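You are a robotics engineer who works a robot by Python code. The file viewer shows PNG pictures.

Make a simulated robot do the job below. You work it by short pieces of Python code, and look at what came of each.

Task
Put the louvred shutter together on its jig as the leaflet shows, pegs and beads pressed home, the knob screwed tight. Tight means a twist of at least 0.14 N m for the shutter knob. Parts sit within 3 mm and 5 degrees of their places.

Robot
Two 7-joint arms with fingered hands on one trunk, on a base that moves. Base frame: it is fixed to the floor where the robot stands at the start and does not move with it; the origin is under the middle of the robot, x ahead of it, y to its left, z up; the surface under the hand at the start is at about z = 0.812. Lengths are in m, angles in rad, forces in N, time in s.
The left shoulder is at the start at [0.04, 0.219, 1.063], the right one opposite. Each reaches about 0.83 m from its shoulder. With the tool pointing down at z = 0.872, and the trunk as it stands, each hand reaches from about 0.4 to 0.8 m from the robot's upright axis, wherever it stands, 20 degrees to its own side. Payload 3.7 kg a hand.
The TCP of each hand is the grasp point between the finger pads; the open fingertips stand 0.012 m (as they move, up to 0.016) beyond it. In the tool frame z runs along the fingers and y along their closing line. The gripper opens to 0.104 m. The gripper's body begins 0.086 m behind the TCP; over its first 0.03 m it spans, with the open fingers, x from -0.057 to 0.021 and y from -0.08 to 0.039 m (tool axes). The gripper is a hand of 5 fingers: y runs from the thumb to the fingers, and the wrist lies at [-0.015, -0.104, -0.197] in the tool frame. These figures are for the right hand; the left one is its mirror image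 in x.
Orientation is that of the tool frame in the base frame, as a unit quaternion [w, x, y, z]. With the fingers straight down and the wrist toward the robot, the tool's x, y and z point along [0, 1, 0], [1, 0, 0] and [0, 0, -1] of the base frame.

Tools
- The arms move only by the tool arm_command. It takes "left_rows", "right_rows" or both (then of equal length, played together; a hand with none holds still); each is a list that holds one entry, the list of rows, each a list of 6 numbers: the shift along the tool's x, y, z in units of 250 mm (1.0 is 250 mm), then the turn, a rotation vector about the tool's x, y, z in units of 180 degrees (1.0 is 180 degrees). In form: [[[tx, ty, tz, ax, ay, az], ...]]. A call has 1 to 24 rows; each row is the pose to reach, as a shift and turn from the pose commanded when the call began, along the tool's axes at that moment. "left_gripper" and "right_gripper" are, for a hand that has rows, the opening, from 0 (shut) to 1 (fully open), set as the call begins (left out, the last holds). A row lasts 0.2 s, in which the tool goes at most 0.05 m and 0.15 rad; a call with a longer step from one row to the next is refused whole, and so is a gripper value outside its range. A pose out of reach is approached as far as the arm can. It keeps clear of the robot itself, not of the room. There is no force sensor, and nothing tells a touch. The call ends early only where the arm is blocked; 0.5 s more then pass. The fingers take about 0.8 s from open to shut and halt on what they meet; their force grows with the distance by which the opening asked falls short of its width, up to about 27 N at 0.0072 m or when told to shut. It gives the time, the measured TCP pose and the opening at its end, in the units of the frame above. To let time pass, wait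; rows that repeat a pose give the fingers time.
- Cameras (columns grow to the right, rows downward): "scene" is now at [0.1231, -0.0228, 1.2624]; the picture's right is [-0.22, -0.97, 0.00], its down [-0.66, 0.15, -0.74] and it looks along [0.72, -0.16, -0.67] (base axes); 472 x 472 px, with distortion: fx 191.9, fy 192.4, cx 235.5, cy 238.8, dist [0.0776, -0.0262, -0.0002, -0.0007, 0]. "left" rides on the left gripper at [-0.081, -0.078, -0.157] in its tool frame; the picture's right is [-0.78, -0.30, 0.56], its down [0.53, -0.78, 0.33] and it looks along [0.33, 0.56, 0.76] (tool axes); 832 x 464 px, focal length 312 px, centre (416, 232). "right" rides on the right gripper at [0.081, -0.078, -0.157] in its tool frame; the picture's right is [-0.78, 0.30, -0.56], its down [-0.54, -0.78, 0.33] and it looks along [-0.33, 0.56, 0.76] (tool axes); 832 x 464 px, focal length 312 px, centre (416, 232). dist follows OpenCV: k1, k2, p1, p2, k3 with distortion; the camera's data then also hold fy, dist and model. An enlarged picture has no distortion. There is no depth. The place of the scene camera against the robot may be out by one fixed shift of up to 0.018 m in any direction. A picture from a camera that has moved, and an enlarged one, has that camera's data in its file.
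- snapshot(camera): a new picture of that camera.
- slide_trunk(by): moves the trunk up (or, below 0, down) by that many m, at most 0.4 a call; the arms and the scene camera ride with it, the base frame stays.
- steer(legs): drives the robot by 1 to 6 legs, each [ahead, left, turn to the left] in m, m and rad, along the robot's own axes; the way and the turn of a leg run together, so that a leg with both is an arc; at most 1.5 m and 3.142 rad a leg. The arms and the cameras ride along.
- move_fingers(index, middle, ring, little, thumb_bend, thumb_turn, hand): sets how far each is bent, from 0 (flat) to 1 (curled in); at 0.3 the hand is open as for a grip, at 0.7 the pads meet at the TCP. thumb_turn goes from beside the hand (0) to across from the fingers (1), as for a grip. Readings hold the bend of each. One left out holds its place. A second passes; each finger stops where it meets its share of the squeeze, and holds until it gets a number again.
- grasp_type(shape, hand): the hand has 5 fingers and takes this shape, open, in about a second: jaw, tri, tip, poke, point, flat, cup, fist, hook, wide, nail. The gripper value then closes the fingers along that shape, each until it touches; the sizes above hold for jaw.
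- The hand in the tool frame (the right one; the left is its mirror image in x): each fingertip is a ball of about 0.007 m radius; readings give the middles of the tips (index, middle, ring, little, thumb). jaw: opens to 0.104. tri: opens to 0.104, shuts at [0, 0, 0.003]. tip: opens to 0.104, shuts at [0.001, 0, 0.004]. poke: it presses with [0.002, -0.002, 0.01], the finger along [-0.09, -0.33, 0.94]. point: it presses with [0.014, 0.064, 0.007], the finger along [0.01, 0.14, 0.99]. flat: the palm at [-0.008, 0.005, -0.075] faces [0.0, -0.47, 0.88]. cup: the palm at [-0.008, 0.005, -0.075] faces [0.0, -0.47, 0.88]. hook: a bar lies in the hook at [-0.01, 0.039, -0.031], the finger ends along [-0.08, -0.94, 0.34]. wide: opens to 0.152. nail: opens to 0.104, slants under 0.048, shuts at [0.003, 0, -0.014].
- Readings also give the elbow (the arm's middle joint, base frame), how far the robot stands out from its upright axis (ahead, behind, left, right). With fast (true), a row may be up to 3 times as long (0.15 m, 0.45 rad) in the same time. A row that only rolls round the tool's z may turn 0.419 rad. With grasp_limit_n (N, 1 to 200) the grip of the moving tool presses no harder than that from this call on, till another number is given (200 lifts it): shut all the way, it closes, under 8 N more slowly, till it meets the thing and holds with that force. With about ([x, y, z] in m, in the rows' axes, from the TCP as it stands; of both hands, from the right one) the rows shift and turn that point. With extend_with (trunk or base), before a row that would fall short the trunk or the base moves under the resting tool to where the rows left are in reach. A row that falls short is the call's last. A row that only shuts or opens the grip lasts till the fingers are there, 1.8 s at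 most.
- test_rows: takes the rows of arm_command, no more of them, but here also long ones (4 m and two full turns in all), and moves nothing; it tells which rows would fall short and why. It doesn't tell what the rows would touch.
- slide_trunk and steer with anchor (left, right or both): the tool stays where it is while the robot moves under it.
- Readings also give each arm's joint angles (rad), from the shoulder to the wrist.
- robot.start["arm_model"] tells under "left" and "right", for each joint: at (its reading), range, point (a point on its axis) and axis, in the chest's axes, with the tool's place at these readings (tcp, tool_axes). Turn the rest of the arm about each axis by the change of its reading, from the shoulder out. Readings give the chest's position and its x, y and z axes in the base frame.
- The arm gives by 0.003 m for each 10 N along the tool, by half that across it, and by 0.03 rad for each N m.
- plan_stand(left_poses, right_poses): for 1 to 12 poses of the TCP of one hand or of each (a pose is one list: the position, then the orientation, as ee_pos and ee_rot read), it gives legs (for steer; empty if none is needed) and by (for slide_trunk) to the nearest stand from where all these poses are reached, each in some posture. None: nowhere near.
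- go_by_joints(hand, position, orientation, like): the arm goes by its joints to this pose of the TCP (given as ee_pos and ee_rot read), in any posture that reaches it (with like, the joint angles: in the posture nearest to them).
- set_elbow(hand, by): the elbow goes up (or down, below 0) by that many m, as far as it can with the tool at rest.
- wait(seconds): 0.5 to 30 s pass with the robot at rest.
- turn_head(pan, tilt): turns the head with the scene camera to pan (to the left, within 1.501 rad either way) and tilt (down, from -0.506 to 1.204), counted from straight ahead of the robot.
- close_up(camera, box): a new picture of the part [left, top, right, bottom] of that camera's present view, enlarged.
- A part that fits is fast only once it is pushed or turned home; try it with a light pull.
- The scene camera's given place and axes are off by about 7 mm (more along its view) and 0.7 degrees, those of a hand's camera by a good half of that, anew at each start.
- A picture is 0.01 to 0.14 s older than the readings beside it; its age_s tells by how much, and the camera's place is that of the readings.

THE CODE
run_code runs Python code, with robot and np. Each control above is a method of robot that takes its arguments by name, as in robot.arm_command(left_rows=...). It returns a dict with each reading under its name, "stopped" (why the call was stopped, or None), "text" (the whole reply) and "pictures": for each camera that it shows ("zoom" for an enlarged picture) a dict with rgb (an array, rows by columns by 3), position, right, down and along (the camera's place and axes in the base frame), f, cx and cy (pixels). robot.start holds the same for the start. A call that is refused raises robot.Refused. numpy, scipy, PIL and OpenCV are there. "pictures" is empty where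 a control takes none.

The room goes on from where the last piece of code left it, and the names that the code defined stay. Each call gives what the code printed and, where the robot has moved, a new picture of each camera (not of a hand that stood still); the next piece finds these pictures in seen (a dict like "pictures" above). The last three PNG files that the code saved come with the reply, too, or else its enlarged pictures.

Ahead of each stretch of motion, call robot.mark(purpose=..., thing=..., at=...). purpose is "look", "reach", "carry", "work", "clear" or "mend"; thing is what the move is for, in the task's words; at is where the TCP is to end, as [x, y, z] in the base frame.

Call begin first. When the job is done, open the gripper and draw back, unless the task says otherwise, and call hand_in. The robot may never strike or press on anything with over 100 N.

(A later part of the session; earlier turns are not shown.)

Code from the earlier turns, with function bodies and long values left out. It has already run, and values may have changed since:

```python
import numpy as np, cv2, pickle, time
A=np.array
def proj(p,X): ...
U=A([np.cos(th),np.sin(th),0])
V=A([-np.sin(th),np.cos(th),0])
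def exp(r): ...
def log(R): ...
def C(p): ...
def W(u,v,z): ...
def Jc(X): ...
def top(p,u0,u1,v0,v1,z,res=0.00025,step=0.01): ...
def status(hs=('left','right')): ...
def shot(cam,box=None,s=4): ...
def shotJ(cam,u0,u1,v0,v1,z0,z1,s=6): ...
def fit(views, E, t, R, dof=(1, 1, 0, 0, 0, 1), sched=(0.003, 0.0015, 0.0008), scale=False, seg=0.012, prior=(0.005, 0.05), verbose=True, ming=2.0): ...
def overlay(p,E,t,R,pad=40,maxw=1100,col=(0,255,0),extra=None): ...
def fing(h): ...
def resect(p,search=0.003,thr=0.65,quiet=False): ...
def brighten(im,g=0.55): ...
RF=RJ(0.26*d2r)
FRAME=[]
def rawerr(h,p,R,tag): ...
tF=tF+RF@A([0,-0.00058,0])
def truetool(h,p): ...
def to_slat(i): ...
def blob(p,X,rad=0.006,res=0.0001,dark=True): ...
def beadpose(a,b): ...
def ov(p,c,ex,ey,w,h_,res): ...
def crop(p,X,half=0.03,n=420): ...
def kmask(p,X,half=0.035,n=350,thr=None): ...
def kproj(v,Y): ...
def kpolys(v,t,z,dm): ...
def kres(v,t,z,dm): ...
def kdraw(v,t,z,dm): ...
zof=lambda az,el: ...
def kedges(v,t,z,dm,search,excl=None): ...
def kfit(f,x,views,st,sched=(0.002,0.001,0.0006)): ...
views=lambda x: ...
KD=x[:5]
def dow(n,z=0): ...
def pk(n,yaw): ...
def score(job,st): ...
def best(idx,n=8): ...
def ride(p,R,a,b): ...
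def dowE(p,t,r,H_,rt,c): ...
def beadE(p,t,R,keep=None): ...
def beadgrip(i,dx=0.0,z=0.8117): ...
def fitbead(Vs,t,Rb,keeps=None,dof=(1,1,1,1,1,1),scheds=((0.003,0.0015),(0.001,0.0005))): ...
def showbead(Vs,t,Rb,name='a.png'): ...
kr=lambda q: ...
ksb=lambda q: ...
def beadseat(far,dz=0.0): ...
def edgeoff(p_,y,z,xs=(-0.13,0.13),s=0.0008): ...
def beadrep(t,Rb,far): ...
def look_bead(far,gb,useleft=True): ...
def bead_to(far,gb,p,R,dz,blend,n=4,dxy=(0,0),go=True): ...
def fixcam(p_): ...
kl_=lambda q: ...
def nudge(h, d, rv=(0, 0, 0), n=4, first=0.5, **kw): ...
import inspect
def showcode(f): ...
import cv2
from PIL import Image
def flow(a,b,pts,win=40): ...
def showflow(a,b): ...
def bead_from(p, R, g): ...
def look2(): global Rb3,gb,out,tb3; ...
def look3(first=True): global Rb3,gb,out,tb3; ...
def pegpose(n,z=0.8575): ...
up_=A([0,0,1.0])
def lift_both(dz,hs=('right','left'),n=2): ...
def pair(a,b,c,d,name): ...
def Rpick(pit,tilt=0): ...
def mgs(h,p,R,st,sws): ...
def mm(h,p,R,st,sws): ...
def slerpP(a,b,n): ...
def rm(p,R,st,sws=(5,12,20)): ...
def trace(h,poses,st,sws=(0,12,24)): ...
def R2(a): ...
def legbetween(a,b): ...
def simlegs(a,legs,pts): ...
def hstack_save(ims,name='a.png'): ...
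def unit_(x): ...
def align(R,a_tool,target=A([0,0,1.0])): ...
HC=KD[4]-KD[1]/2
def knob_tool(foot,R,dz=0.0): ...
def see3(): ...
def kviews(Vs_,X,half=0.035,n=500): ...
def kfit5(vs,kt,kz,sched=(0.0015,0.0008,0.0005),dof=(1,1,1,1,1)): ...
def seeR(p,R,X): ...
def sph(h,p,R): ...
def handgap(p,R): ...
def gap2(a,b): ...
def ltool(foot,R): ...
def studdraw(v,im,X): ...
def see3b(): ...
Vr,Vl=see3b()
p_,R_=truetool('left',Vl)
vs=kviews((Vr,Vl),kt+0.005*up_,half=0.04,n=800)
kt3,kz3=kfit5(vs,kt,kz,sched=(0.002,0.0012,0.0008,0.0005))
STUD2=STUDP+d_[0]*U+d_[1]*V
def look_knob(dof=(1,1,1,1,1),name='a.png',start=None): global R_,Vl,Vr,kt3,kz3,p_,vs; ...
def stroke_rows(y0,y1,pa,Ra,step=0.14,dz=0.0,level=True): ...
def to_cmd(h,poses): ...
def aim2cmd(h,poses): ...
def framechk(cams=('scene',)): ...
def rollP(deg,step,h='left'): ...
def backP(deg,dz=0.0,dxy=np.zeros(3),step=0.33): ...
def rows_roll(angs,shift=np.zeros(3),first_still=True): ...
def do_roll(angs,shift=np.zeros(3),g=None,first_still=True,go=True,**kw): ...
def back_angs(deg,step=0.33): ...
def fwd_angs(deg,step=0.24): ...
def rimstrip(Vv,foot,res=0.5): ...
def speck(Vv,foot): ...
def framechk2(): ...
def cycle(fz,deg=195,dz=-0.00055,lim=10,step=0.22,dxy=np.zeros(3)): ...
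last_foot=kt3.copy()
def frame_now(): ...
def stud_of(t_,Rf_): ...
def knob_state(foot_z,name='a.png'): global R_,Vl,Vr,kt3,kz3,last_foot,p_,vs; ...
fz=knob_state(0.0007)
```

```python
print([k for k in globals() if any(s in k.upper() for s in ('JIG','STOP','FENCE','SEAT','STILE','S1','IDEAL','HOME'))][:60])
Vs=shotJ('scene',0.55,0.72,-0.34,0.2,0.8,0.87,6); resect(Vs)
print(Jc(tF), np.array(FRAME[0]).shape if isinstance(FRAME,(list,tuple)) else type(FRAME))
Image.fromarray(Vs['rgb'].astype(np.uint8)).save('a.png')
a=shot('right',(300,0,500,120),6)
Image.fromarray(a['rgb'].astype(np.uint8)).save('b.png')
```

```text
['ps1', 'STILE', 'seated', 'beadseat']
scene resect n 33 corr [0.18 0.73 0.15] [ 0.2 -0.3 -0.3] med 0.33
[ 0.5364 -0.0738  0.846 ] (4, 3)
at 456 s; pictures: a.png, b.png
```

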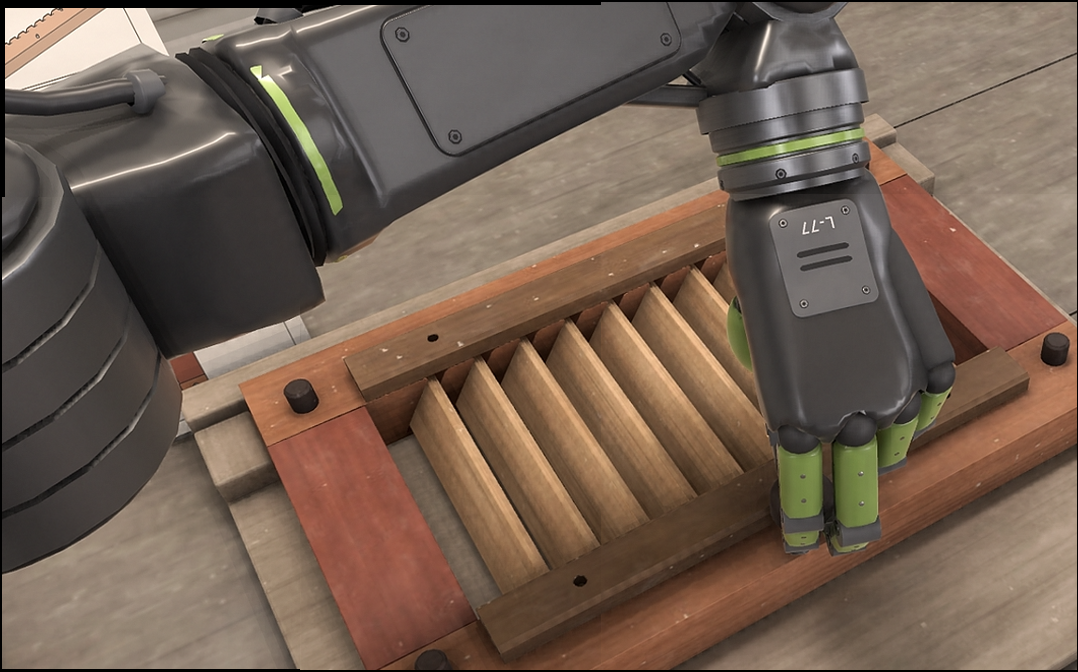

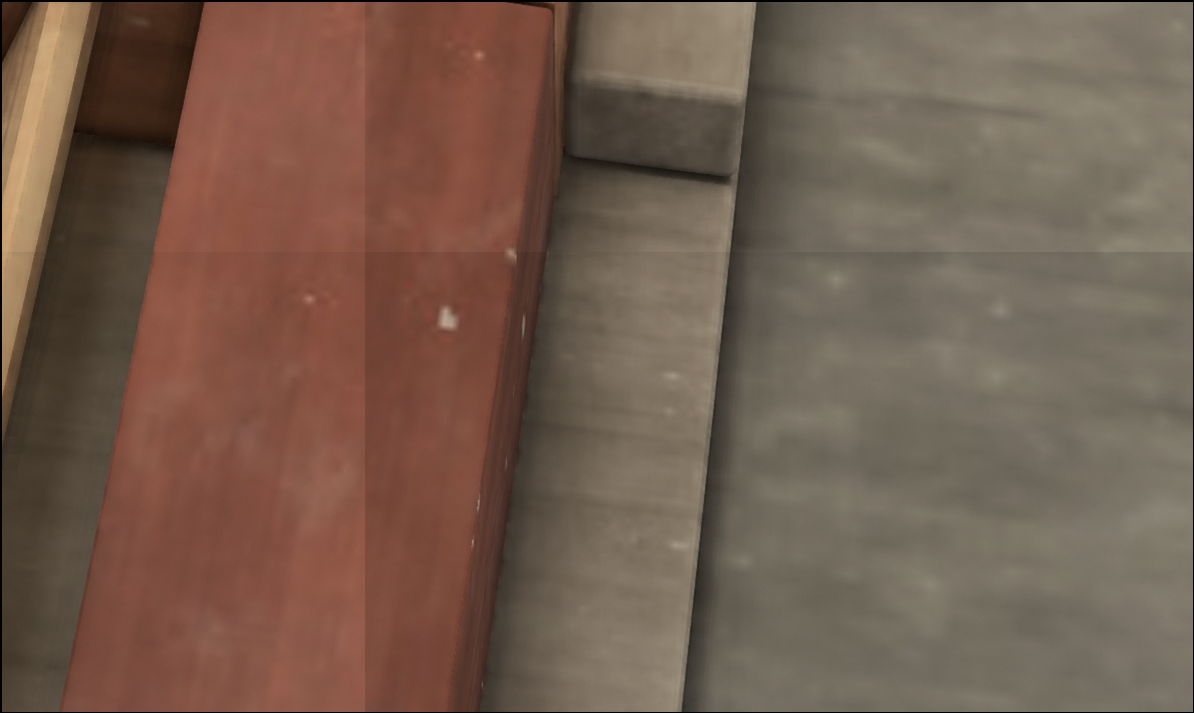

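```python
do_roll(back_angs(195),-0.0007*up_,g=0.047)
fz0=knob_state(0.0006,'c.png')
do_roll(fwd_angs(195,0.2),g=0.014,grasp_limit_n=10)
fz=knob_state(0.0001); fing('left')
rawerr('left',p_,R_,'k')
```

```text
rows 13 read-aim [-0.  -0.5 -0.2] mrad [-2.6  3.1  4. ] yaw [ 0.4  0.1 -0.2]
right resect n 30 corr [ 0.73 -1.06  0.84] [-0.2 -1.2  0.3] med 0.25
left resect n 31 corr [-1.11 -0.76 -0.46] [ 0.   0.3 -0.7] med 0.23
frame [0.38 1.77] -2.6
kfit mad 0.042 n 349  foot [421.3 -72.3 846.6] lean [0. 0.]
foot from stud by frame [-0.19  0.04  0.6 ] in tool [ 1.73 -1.03  1.23]
R speck az 256.5 strength 3 row 33  L speck az 161.5 strength 43 row 18  
rows 20 read-aim [1.4 1.  1.2] mrad [-6.6  2.9  0.7] yaw [165.2   0.    0.4]
right resect n 33 corr [ 0.75 -1.07  0.6 ] [-0.1 -0.9  0.3] med 0.34
left resect n 6 corr [-0.15 -0.01  1.13] [0.5 0.3 1.2] med 0.22
frame [ 0.96 -0.41] -2.1
kfit mad 0.047 n 268  foot [421.9 -74.7 846.2] lean [0. 0.]
foot from stud by frame [-0.22 -0.12  0.23] in tool [2.21 0.3  2.56]
R speck az 192.0 strength 8 row 33  L speck az 348.0 strength 27 row 17  
   w 0.0219 bend [0.63, 0.62, 1.0, 1.0, 0.61, 1.0] tips [[-9.8, 15.8, 4.7], [8.9, 18.2, 3.9], [25.1, -3.7, -66.0], [37.5, -5.8, -71.2], [1.0, -19.1, 2.9]]
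k true-CMD [-0.2  1.   0.5] [-7.2 -0.4 -3.5]
at 465 s; pictures: scene, c.png, a.png, b.png
```

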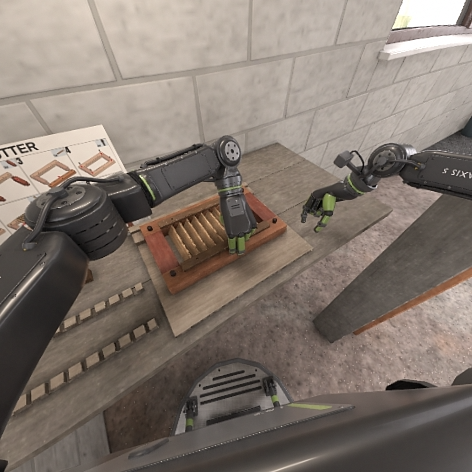

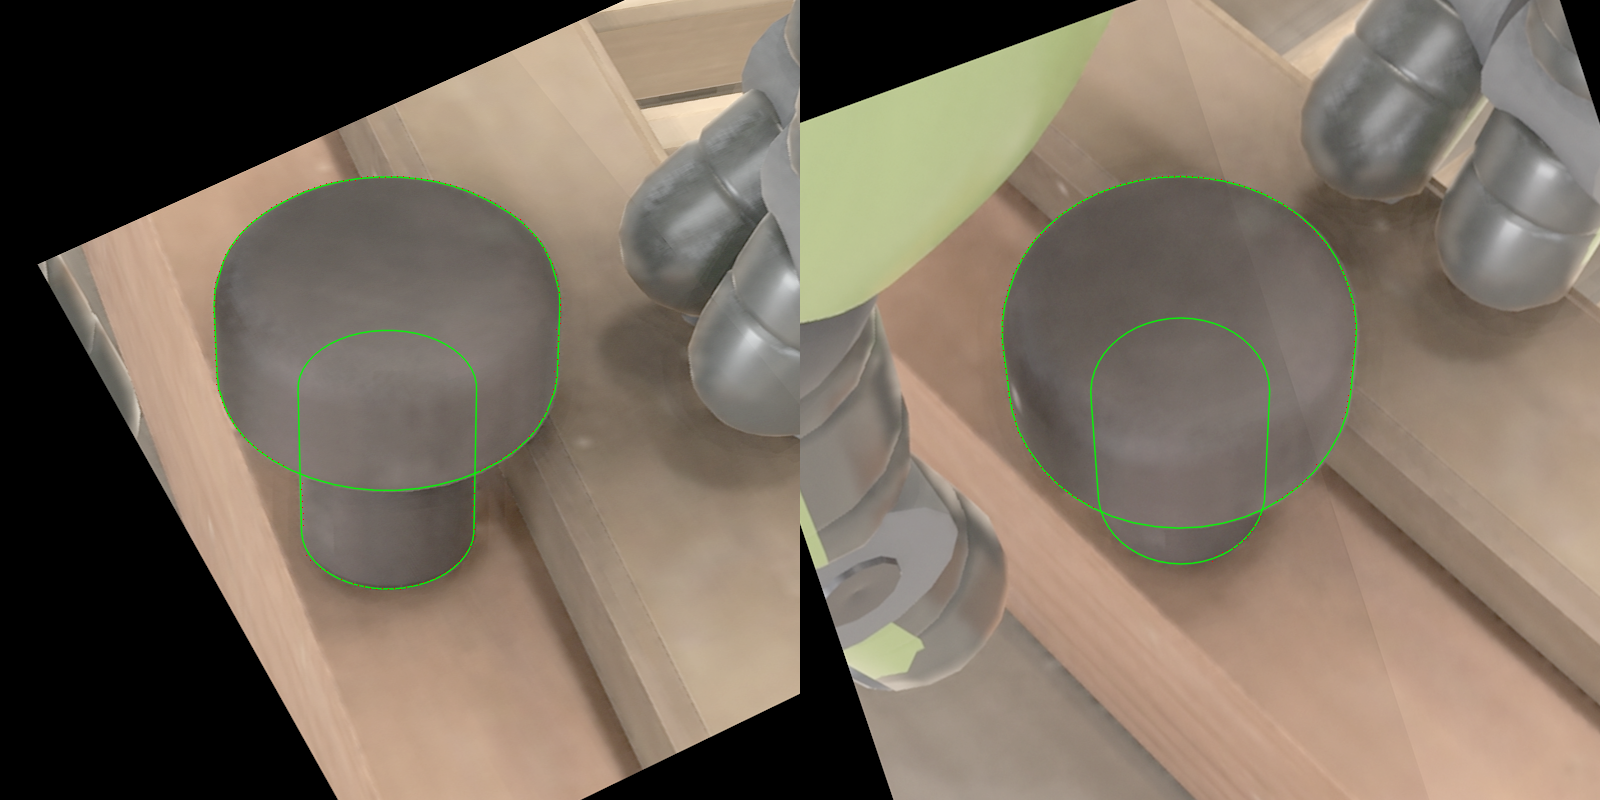

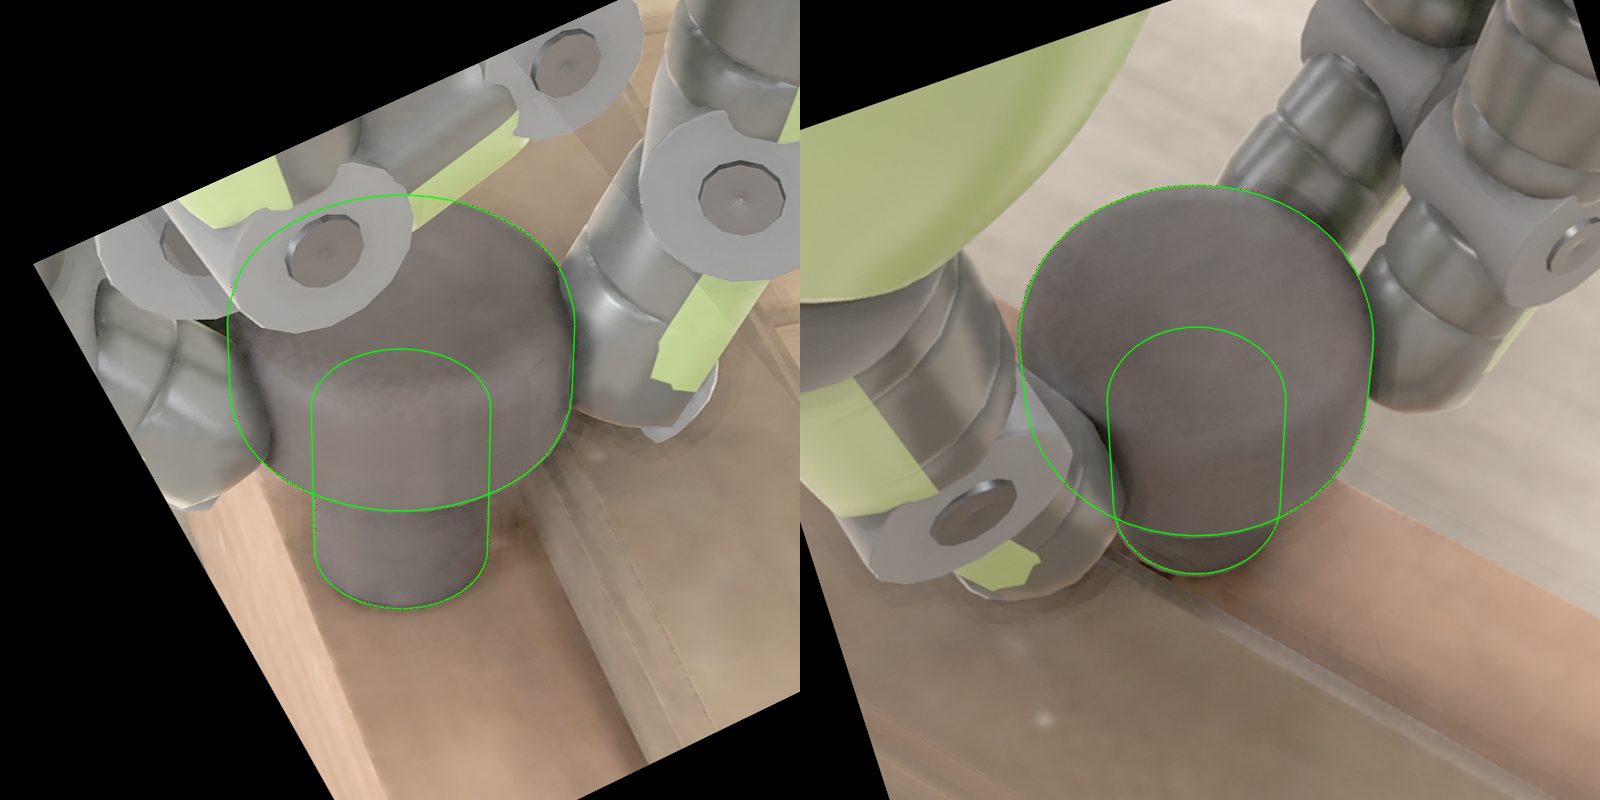

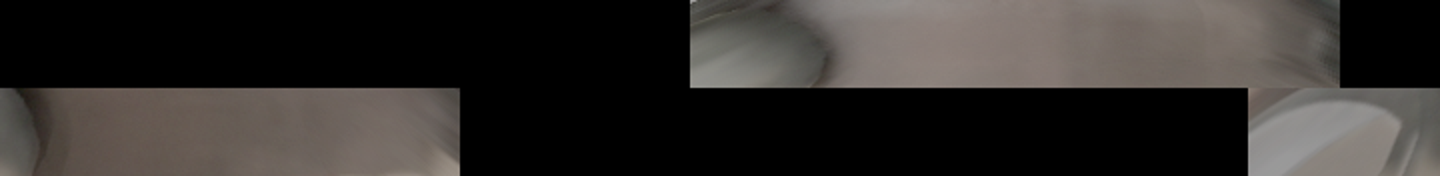

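```python
do_roll(back_angs(120),0.0007*up_,g=0.047)
Vr,Vl=see3b(); p_,R_=truetool('left',Vl); rawerr('left',p_,R_,'open')
print('in tool',np.round(R_.T@(kt3+HC*up_-p_)*1000,2))
do_roll(fwd_angs(120,0.15),g=0.014,grasp_limit_n=13)
fz=knob_state(0.0001); fing('left')
rawerr('left',p_,R_,'k')
```

```text
rows 9 read-aim [-0.1 -1.5  0. ] mrad [-4.  -0.2  2.8] yaw [-74.7  -0.2  -0. ]
right resect n 37 corr [-0.2   0.01 -0.34] [1.  0.5 0.1] med 0.33
left resect n 87 corr [-0.45  0.61  0.31] [-0.3 -0.6 -0.2] med 0.25
open true-CMD [-1.4 -1.3 -0.3] [-7.2 -6.2 -3.4]
in tool [ 0.38 -0.08  2.42]
rows 16 read-aim [-0.1 -1.2  0.3] mrad [ 2.9  6.6 -2. ] yaw [165.   -0.4   0. ]
right resect n 36 corr [-0.34 -0.02 -0.4 ] [ 1.2  0.3 -0.2] med 0.29
left resect n 6 corr [ 0.37  0.09 -0.06] [ 0.4 -0.1  0.9] med 0.44
frame [0.89 0.19] -2.6
kfit mad 0.088 n 254  foot [421.8 -74.  845.8] lean [0. 0.]
foot from stud by frame [-0.18 -0.05 -0.22] in tool [0.43 0.23 3.44]
R speck az 226.5 strength 97 row 18  L speck az 355.0 strength 18 row 10  
   w 0.0205 bend [0.62, 0.63, 1.0, 1.0, 0.61, 1.0] tips [[-8.9, 16.3, 3.5], [9.1, 15.4, 3.8], [25.8, -5.3, -65.7], [36.9, -5.8, -71.3], [-3.0, -18.4, 2.8]]
k true-CMD [-0.7 -0.   0.3] [-0.5  3.7 -2.4]
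at 473 s; pictures: scene, a.png, b.png
```

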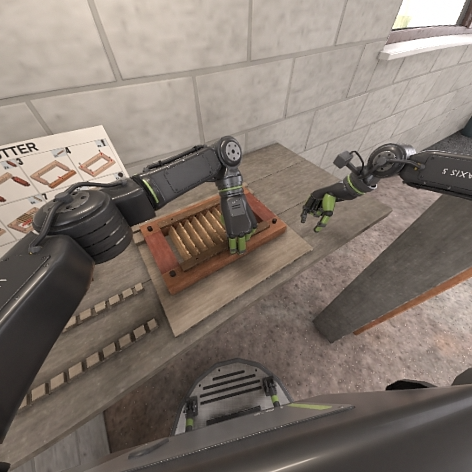

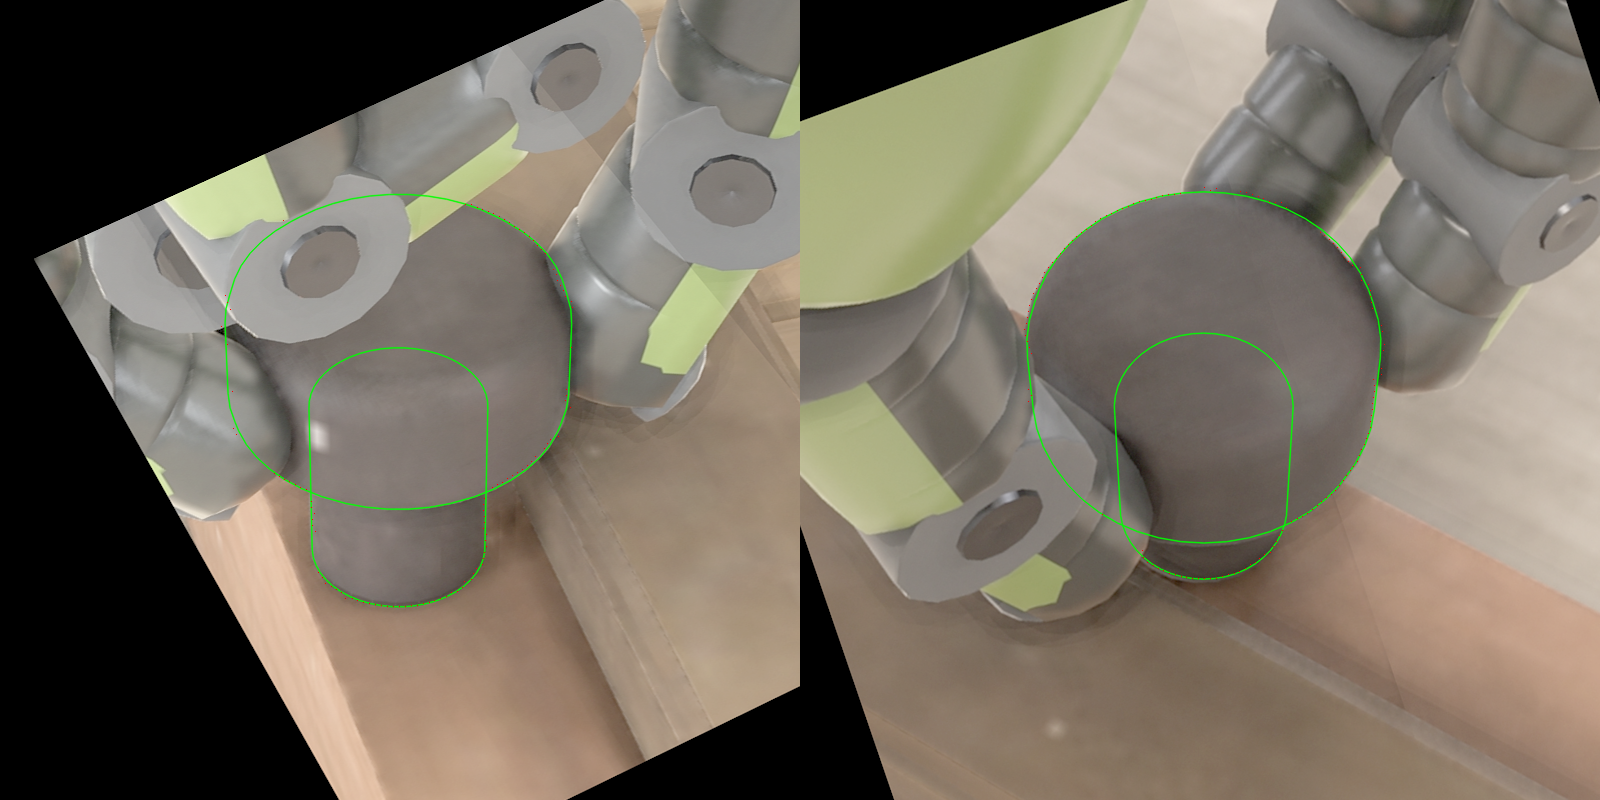

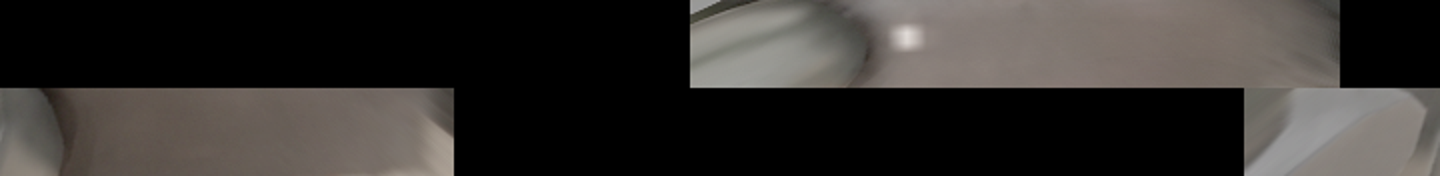

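```python
do_roll(back_angs(75),np.zeros(3),g=0.047)
Vr,Vl=see3b(); p_,R_=truetool('left',Vl); rawerr('left',p_,R_,'open')
print('in tool',np.round(R_.T@(kt3+HC*up_-p_)*1000,2))
do_roll(fwd_angs(75,0.12),g=0.014,grasp_limit_n=14)
fz=knob_state(0.0); fing('left')
rawerr('left',p_,R_,'k')
```

```text
rows 7 read-aim [ 0.3 -1.2  0.1] mrad [4.4 0.5 5.7] yaw [-119.5    0.2   -0.2]
right resect n 36 corr [-0.14  0.15 -0.06] [1.  0.3 0. ] med 0.38
left resect n 21 corr [-1.87  0.54  0.88] [-0.3  0.3 -0.5] med 0.18
open true-CMD [-1.  -0.6  0.3] [ 0.5 -0.6  0.3]
in tool [-0.12 -0.19  3.48]
rows 13 read-aim [-2.6 -4.3  1.4] mrad [-4.7 11.2 -2. ] yaw [165.   -0.5   0.5]
right resect n 32 corr [-0.27  0.03 -0.32] [ 1.   0.7 -0.1] med 0.27
left resect n 4 corr [-0.49 -0.01 -0.24] [-0.1  0.   0.2] med 0.16
frame [-0.49  0.24] -5.9
kfit mad 0.161 n 89  foot [420.9 -71.9 845.9] lean [0. 0.]
foot from stud by frame [ 0.26  1.59 -0.09] in tool [-5.18 -0.96  3.93]
R speck az 280.5 strength 24 row 23  L speck az 326.0 strength 56 row 33  
   w 0.017 bend [0.6, 0.69, 1.0, 1.0, 0.63, 1.0] tips [[-7.9, 18.8, 5.1], [8.4, 11.2, 1.9], [25.1, -4.2, -66.5], [37.6, -5.9, -70.3], [5.2, -13.2, 0.7]]
k true-CMD [-4.2 -3.1  0.9] [-8.4  9.2 -5.9]
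at 479 s; pictures: scene, left, a.png, b.png
```

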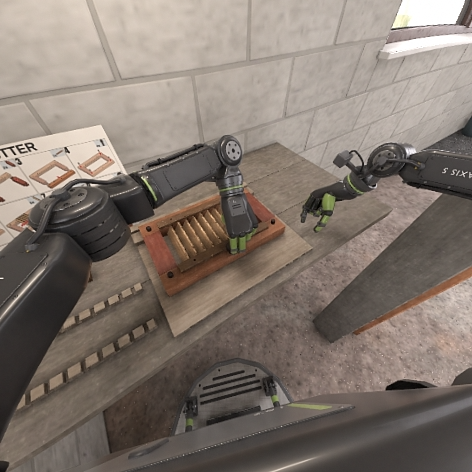

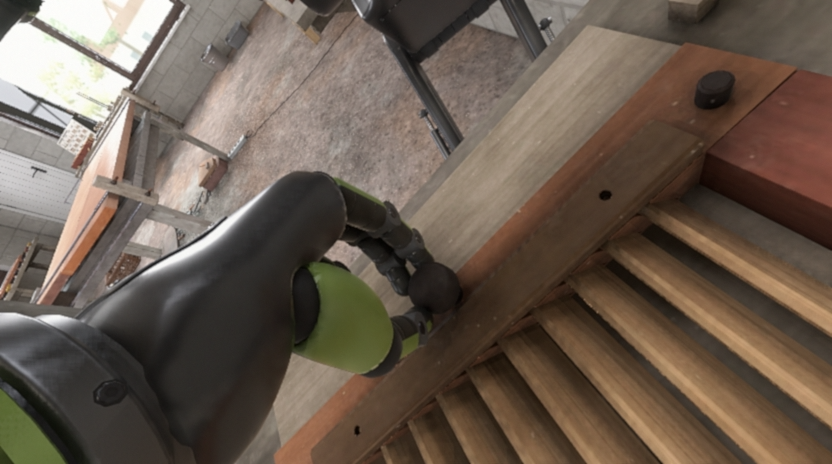

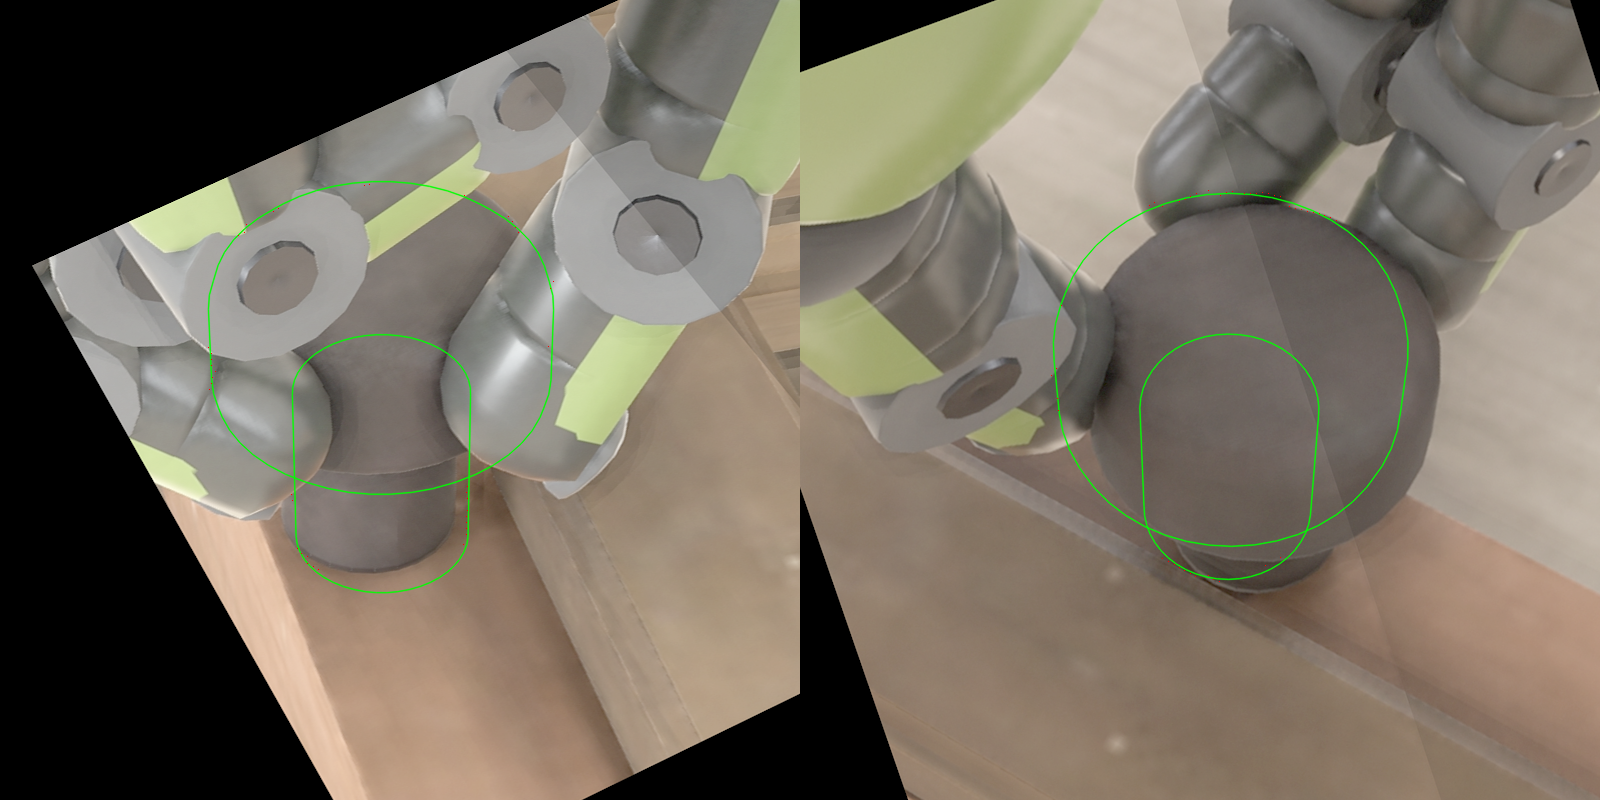

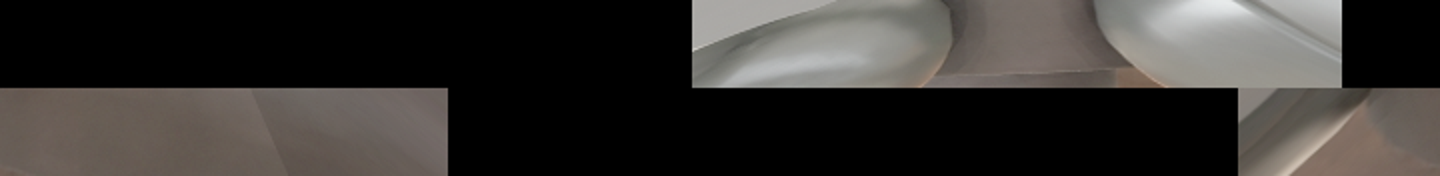

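```python
vs=kviews((Vr,Vl),STUD2+0.018*up_,half=0.035,n=800)
kt3,kz3=kfit5(vs,STUD2+0.0045*V-0.001*U,up_,sched=(0.002,0.0012,0.0008,0.0005),dof=(1,1,1,0,0))
print('in tool',np.round(R_.T@(kt3+HC*kz3-p_)*1000,2))
hstack_save([kdraw(v,kt3,kz3,KD) for v in vs])
a=shot('right',(0,0,480,300),4)
Vs=shotJ('scene',0.36,0.70,-0.32,0.16,0.8,0.88,6); resect(Vs)
for y_ in (-0.015,-0.025):
    R0f=exp(A([0,0,y_]))@RF; t0f=kt3-R0f@A([-0.1153,0,0]); t0f[2]=0.846
    t_,Rf_=fit([a,Vs],FRAME,t0f,R0f,dof=(1,1,0,0,0,1),sched=(0.003,0.0015,0.0006),verbose=True)[:2]
    print('frame',np.round(RF.T@(t_-tF)*1000,2)[:2],np.round(log(Rf_@RF.T)*1000,1)[2])
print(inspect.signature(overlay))
o1=overlay(a,FRAME,t_,Rf_); o2=overlay(Vs,FRAME,t_,Rf_)
Image.fromarray(np.asarray(o1).astype(np.uint8)).save('b.png'); Image.fromarray(np.asarray(o2).astype(np.uint8)).save('c.png')
```

```text
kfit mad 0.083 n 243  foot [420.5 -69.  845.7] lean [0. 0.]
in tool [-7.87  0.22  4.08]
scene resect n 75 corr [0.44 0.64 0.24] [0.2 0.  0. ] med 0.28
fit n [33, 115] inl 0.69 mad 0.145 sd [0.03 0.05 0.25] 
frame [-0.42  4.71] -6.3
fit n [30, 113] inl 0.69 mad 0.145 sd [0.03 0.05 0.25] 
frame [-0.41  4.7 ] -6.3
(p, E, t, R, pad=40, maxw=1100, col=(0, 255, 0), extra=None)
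at 479 s; pictures: a.png, b.png, c.png
```

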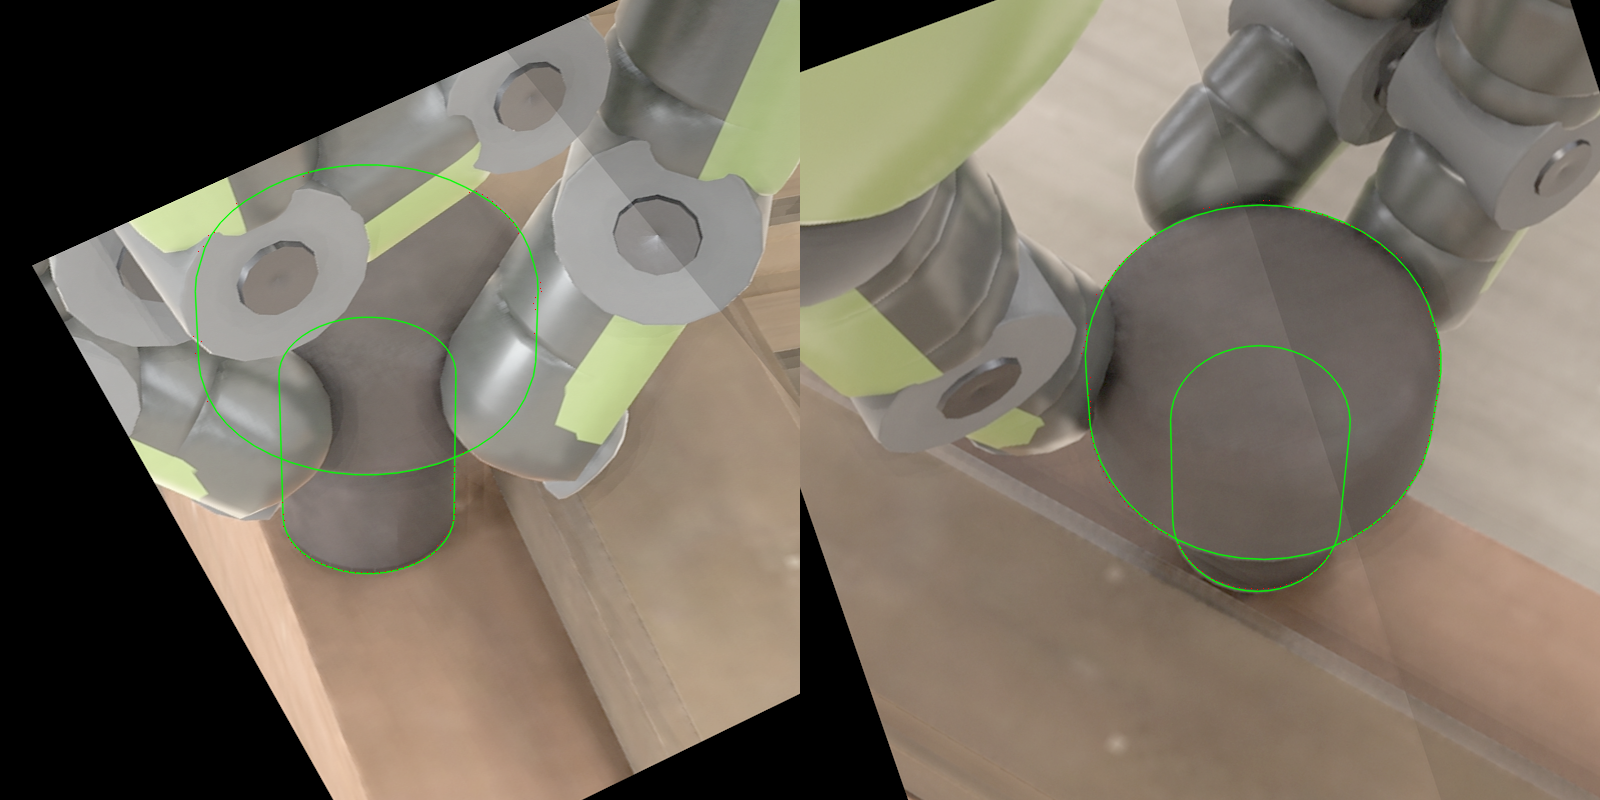

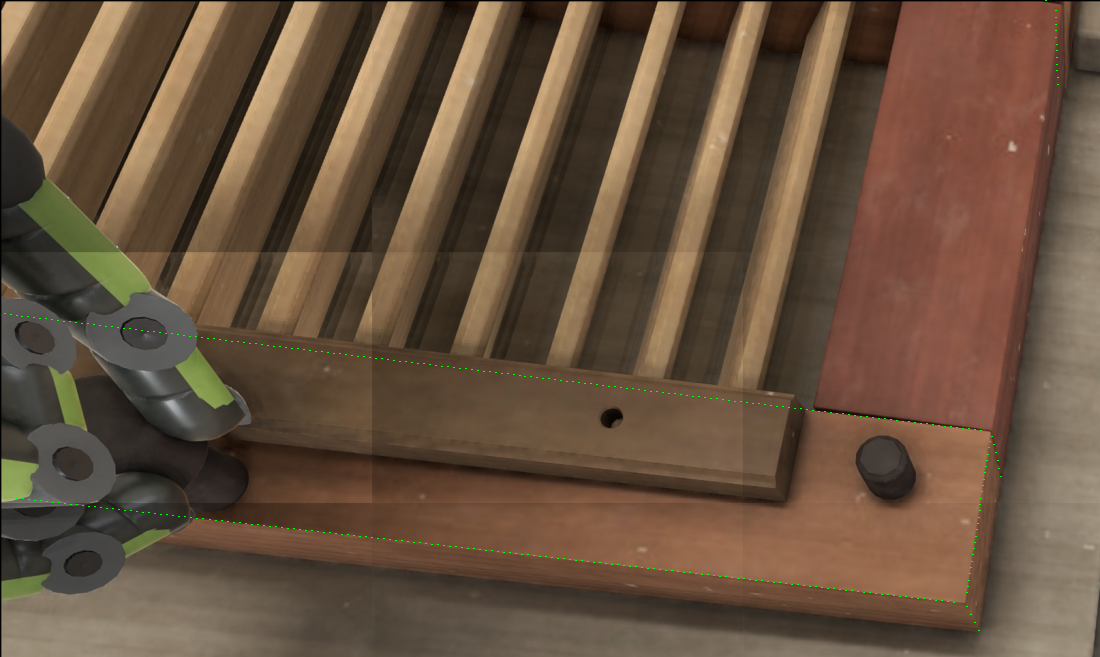

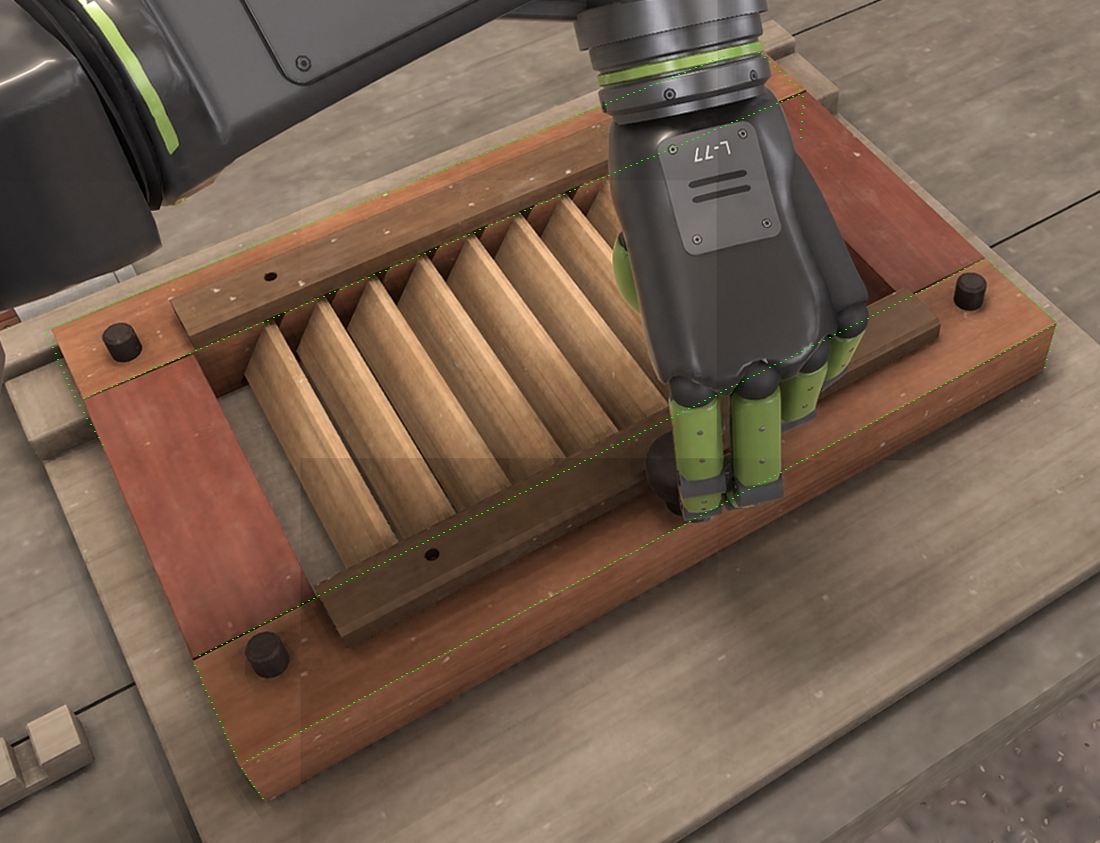

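```python
Vs=shotJ('scene',0.30,0.70,-0.32,0.18,0.8,0.88,6); resect(Vs)
a=shot('right',(250,0,500,400),6)
tl=top(Vs,0.56,0.68,0.09,0.17,0.812,res=0.0002); tr=top(a,0.54,0.66,-0.31,-0.23,0.812,res=0.0002); tr2=top(Vs,0.54,0.66,-0.31,-0.23,0.812,res=0.0002)
print(np.asarray(tl).shape)
hstack_save([tl,tr,tr2],'a.png')
def vprofile(Vv,u0,u1,v0,v1,z,res=0.0001):
    us=np.linspace(u0,u1,60); vs_=np.arange(v0,v1,res)
    X=np.array([[W(u,v,z) for v in vs_] for u in us])
    uv=proj(C(Vv),X.reshape(-1,3)).reshape(len(us),len(vs_),-1)[...,:2].astype(np.float32)
    im=cv2.remap(Vv['rgb'].astype(np.float32),uv[...,0],uv[...,1],cv2.INTER_LINEAR)
    return vs_,im.mean(0)
def vedges(Vv,u0,u1,v0,v1,z):
    vs_,pr=vprofile(Vv,u0,u1,v0,v1,z); g=np.gradient(cv2.GaussianBlur(pr.mean(1)[None],(0,0),2)[0])
    idx=[i for i in range(2,len(g)-2) if abs(g[i])>=abs(g[i-1]) and abs(g[i])>abs(g[i+1]) and abs(g[i])>0.35]
    return [(round(vs_[i]*1000,1),round(float(g[i]),1)) for i in idx]
for u0 in (0.33,0.40,0.50):
    print(u0,'L',vedges(Vs,u0,u0+0.04,0.135,0.165,0.812),'R',vedges(Vs,u0,u0+0.04,-0.31,-0.28,0.812),'Rr',vedges(a,u0,u0+0.04,-0.31,-0.28,0.812))
print([np.round(RF.T@(np.asarray(e[0])*0+0),3) for e in FRAME[:0]], np.round(np.abs(np.concatenate([np.asarray(e)[:2] for e in FRAME])).max(0),4))
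```

```text
scene resect n 81 corr [ 0.31  0.53 -0.06] [ 0.3 -0.5  0.1] med 0.31
(600, 400, 3)
0.33 L [(np.float64(149.4), -1.6), (np.float64(150.7), -9.3), (np.float64(151.6), 1.0), (np.float64(152.5), 0.8), (np.float64(153.4), 2.0), (np.float64(157.1), 1.0)] R [(np.float64(-299.3), -0.7), (np.float64(-298.1), 4.0), (np.float64(-296.9), -0.6)] Rr [(np.float64(-302.4), -1.2), (np.float64(-301.6), -1.2), (np.float64(-301.3), -1.3), (np.float64(-300.0), -0.8), (np.float64(-299.2), 8.4), (np.float64(-289.6), 0.4)]
0.4 L [(np.float64(149.7), -0.7), (np.float64(151.1), -6.1), (np.float64(151.9), 0.7), (np.float64(153.9), 1.7), (np.float64(155.5), 0.4), (np.float64(157.9), 1.4)] R [(np.float64(-299.1), -0.6), (np.float64(-297.8), 3.7), (np.float64(-296.6), -0.6), (np.float64(-290.7), -0.6)] Rr [(np.float64(-309.5), 0.4), (np.float64(-303.2), -0.7), (np.float64(-302.3), -1.3), (np.float64(-301.5), -1.6), (np.float64(-301.1), -1.6), (np.float64(-299.6), -1.0), (np.float64(-298.9), 11.1), (np.float64(-297.6), 0.8)]
0.5 L [(np.float64(135.8), 0.7), (np.float64(137.8), 0.4), (np.float64(139.0), 0.4), (np.float64(149.2), 0.5), (np.float64(150.1), -1.1), (np.float64(151.4), -6.5), (np.float64(152.5), 1.0), (np.float64(153.4), 1.0), (np.float64(154.6), 1.4), (np.float64(156.0), 0.4), (np.float64(159.1), 1.0)] R [(np.float64(-298.7), -0.6), (np.float64(-297.4), 3.3), (np.float64(-296.1), -0.5), (np.float64(-292.6), 0.6), (np.float64(-291.3), -4.3), (np.float64(-289.8), 0.4)] Rr [(np.float64(-302.1), -1.3), (np.float64(-301.3), -1.6), (np.float64(-300.8), -1.5), (np.float64(-299.2), -1.1), (np.float64(-298.5), 11.2), (np.float64(-296.5), -0.6), (np.float64(-280.8), -0.4)]
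[] [0.1253 0.195  0.031 ]
at 479 s; pictures: a.png
```

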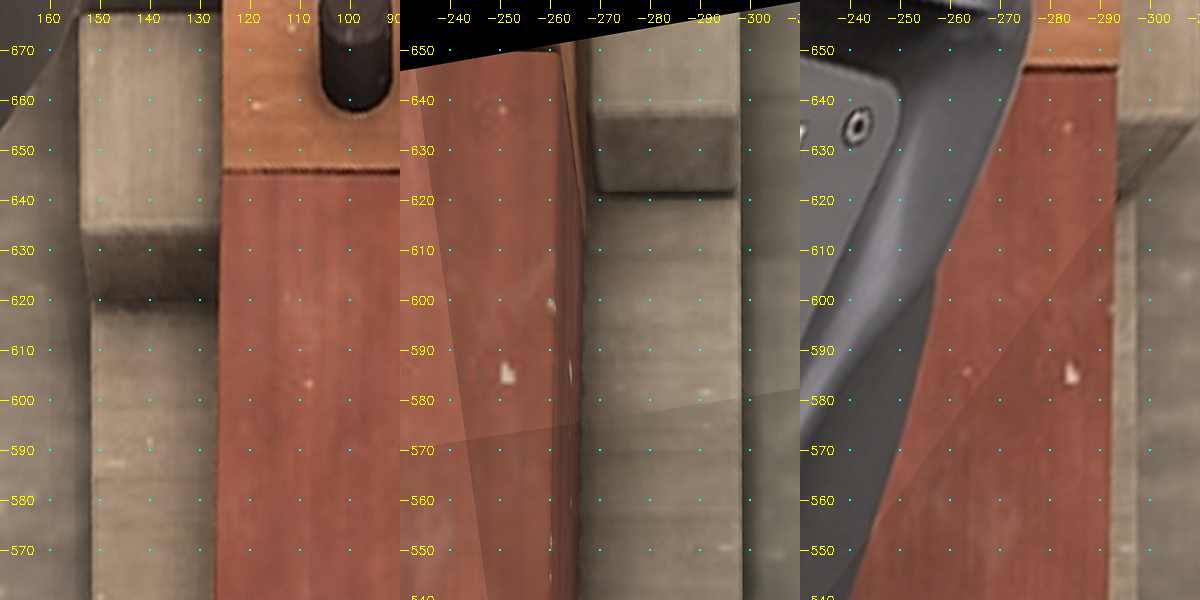

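```python
do_roll([-0.1,-0.2],np.zeros(3),g=0.050)
print(len(FRAME))
FE=[np.asarray(e) for e in FRAME]
for e in FE[:3]: print(np.round(e,4).tolist())
far=[e for e in FRAME if np.asarray(e)[:2,0].min()>0.05]; near=[e for e in FRAME if np.asarray(e)[:2,0].max()<-0.05]
print(len(far),len(near))
def parts(Vs_,starts=((0,0),(0,0.002),(0,0.004))):
    out={}
    for n,E in (('far',far),('near',near)):
        for s in starts:
            t_,Rf_=fit(Vs_,E,tF+s[0]*U+s[1]*V,RF,dof=(1,1,0,0,0,1),sched=(0.002,0.001,0.0005),verbose=False)[:2]
            c=t_+Rf_@A([0.092 if n=='far' else -0.1,0,0])
            print(n,'centre',np.round(Jc(c)[:2]*1000,2),'yaw abs',round(float(np.arctan2(Rf_[:,0]@V,Rf_[:,0]@U))*1000,1),end=' | ')
        print(); out[n]=(t_,Rf_)
    return out
Vs=shotJ('scene',0.36,0.70,-0.32,0.16,0.8,0.88,6); resect(Vs)
a=shot('right',(0,0,480,300),4); resect(a)
o=parts([Vs,a])
Vr,Vl=see3b(); p_,R_=truetool('left',Vl)
vs=kviews((Vr,Vl),STUD2+0.018*up_,half=0.035,n=800)
hstack_save([kdraw(v,kt3,kz3,KD) for v in vs])
Image.fromarray(Vs['rgb'].astype(np.uint8)).save('b.png')
```

```text
rows 3 read-aim [0.4 0.7 0.2] mrad [ 2.8 -0.3  3.4] yaw [176.8  -0.   -0.2]
16
[[0.0783, -0.195, 0.0], [0.1223, -0.195, 0.0], [-0.0, -1.0, -0.0], [0.0, 0.0, 1.0]]
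[[0.0783, 0.195, 0.0], [0.1223, 0.195, 0.0], [0.0, 1.0, 0.0], [0.0, 0.0, 1.0]]
[[0.0753, -0.192, 0.0], [0.0753, 0.192, 0.0], [-1.0, -0.0, -0.0], [0.0, 0.0, 1.0]]
8 8
scene resect n 81 corr [0.47 0.67 0.08] [ 0.2 -0.1  0. ] med 0.28
right resect n 6 corr [-0.22  0.12  0.09] [0.  0.  0.2] med 0.16
far centre [628.15 -72.1 ] yaw abs 1.0 | far centre [628.18 -72.1 ] yaw abs 1.2 | far centre [628.17 -72.09] yaw abs 1.2 | 
near centre [435.63 -74.88] yaw abs 1.5 | near centre [435.62 -72.35] yaw abs 1.5 | near centre [435.61 -69.15] yaw abs 1.6 | 
right resect n 34 corr [-0.17  0.17 -0.24] [0.9 0.6 0.2] med 0.36
left resect n 7 corr [-0.25  1.09  0.38] [0.5 0.1 0.2] med 0.23
at 481 s; pictures: scene, left, a.png, b.png
```

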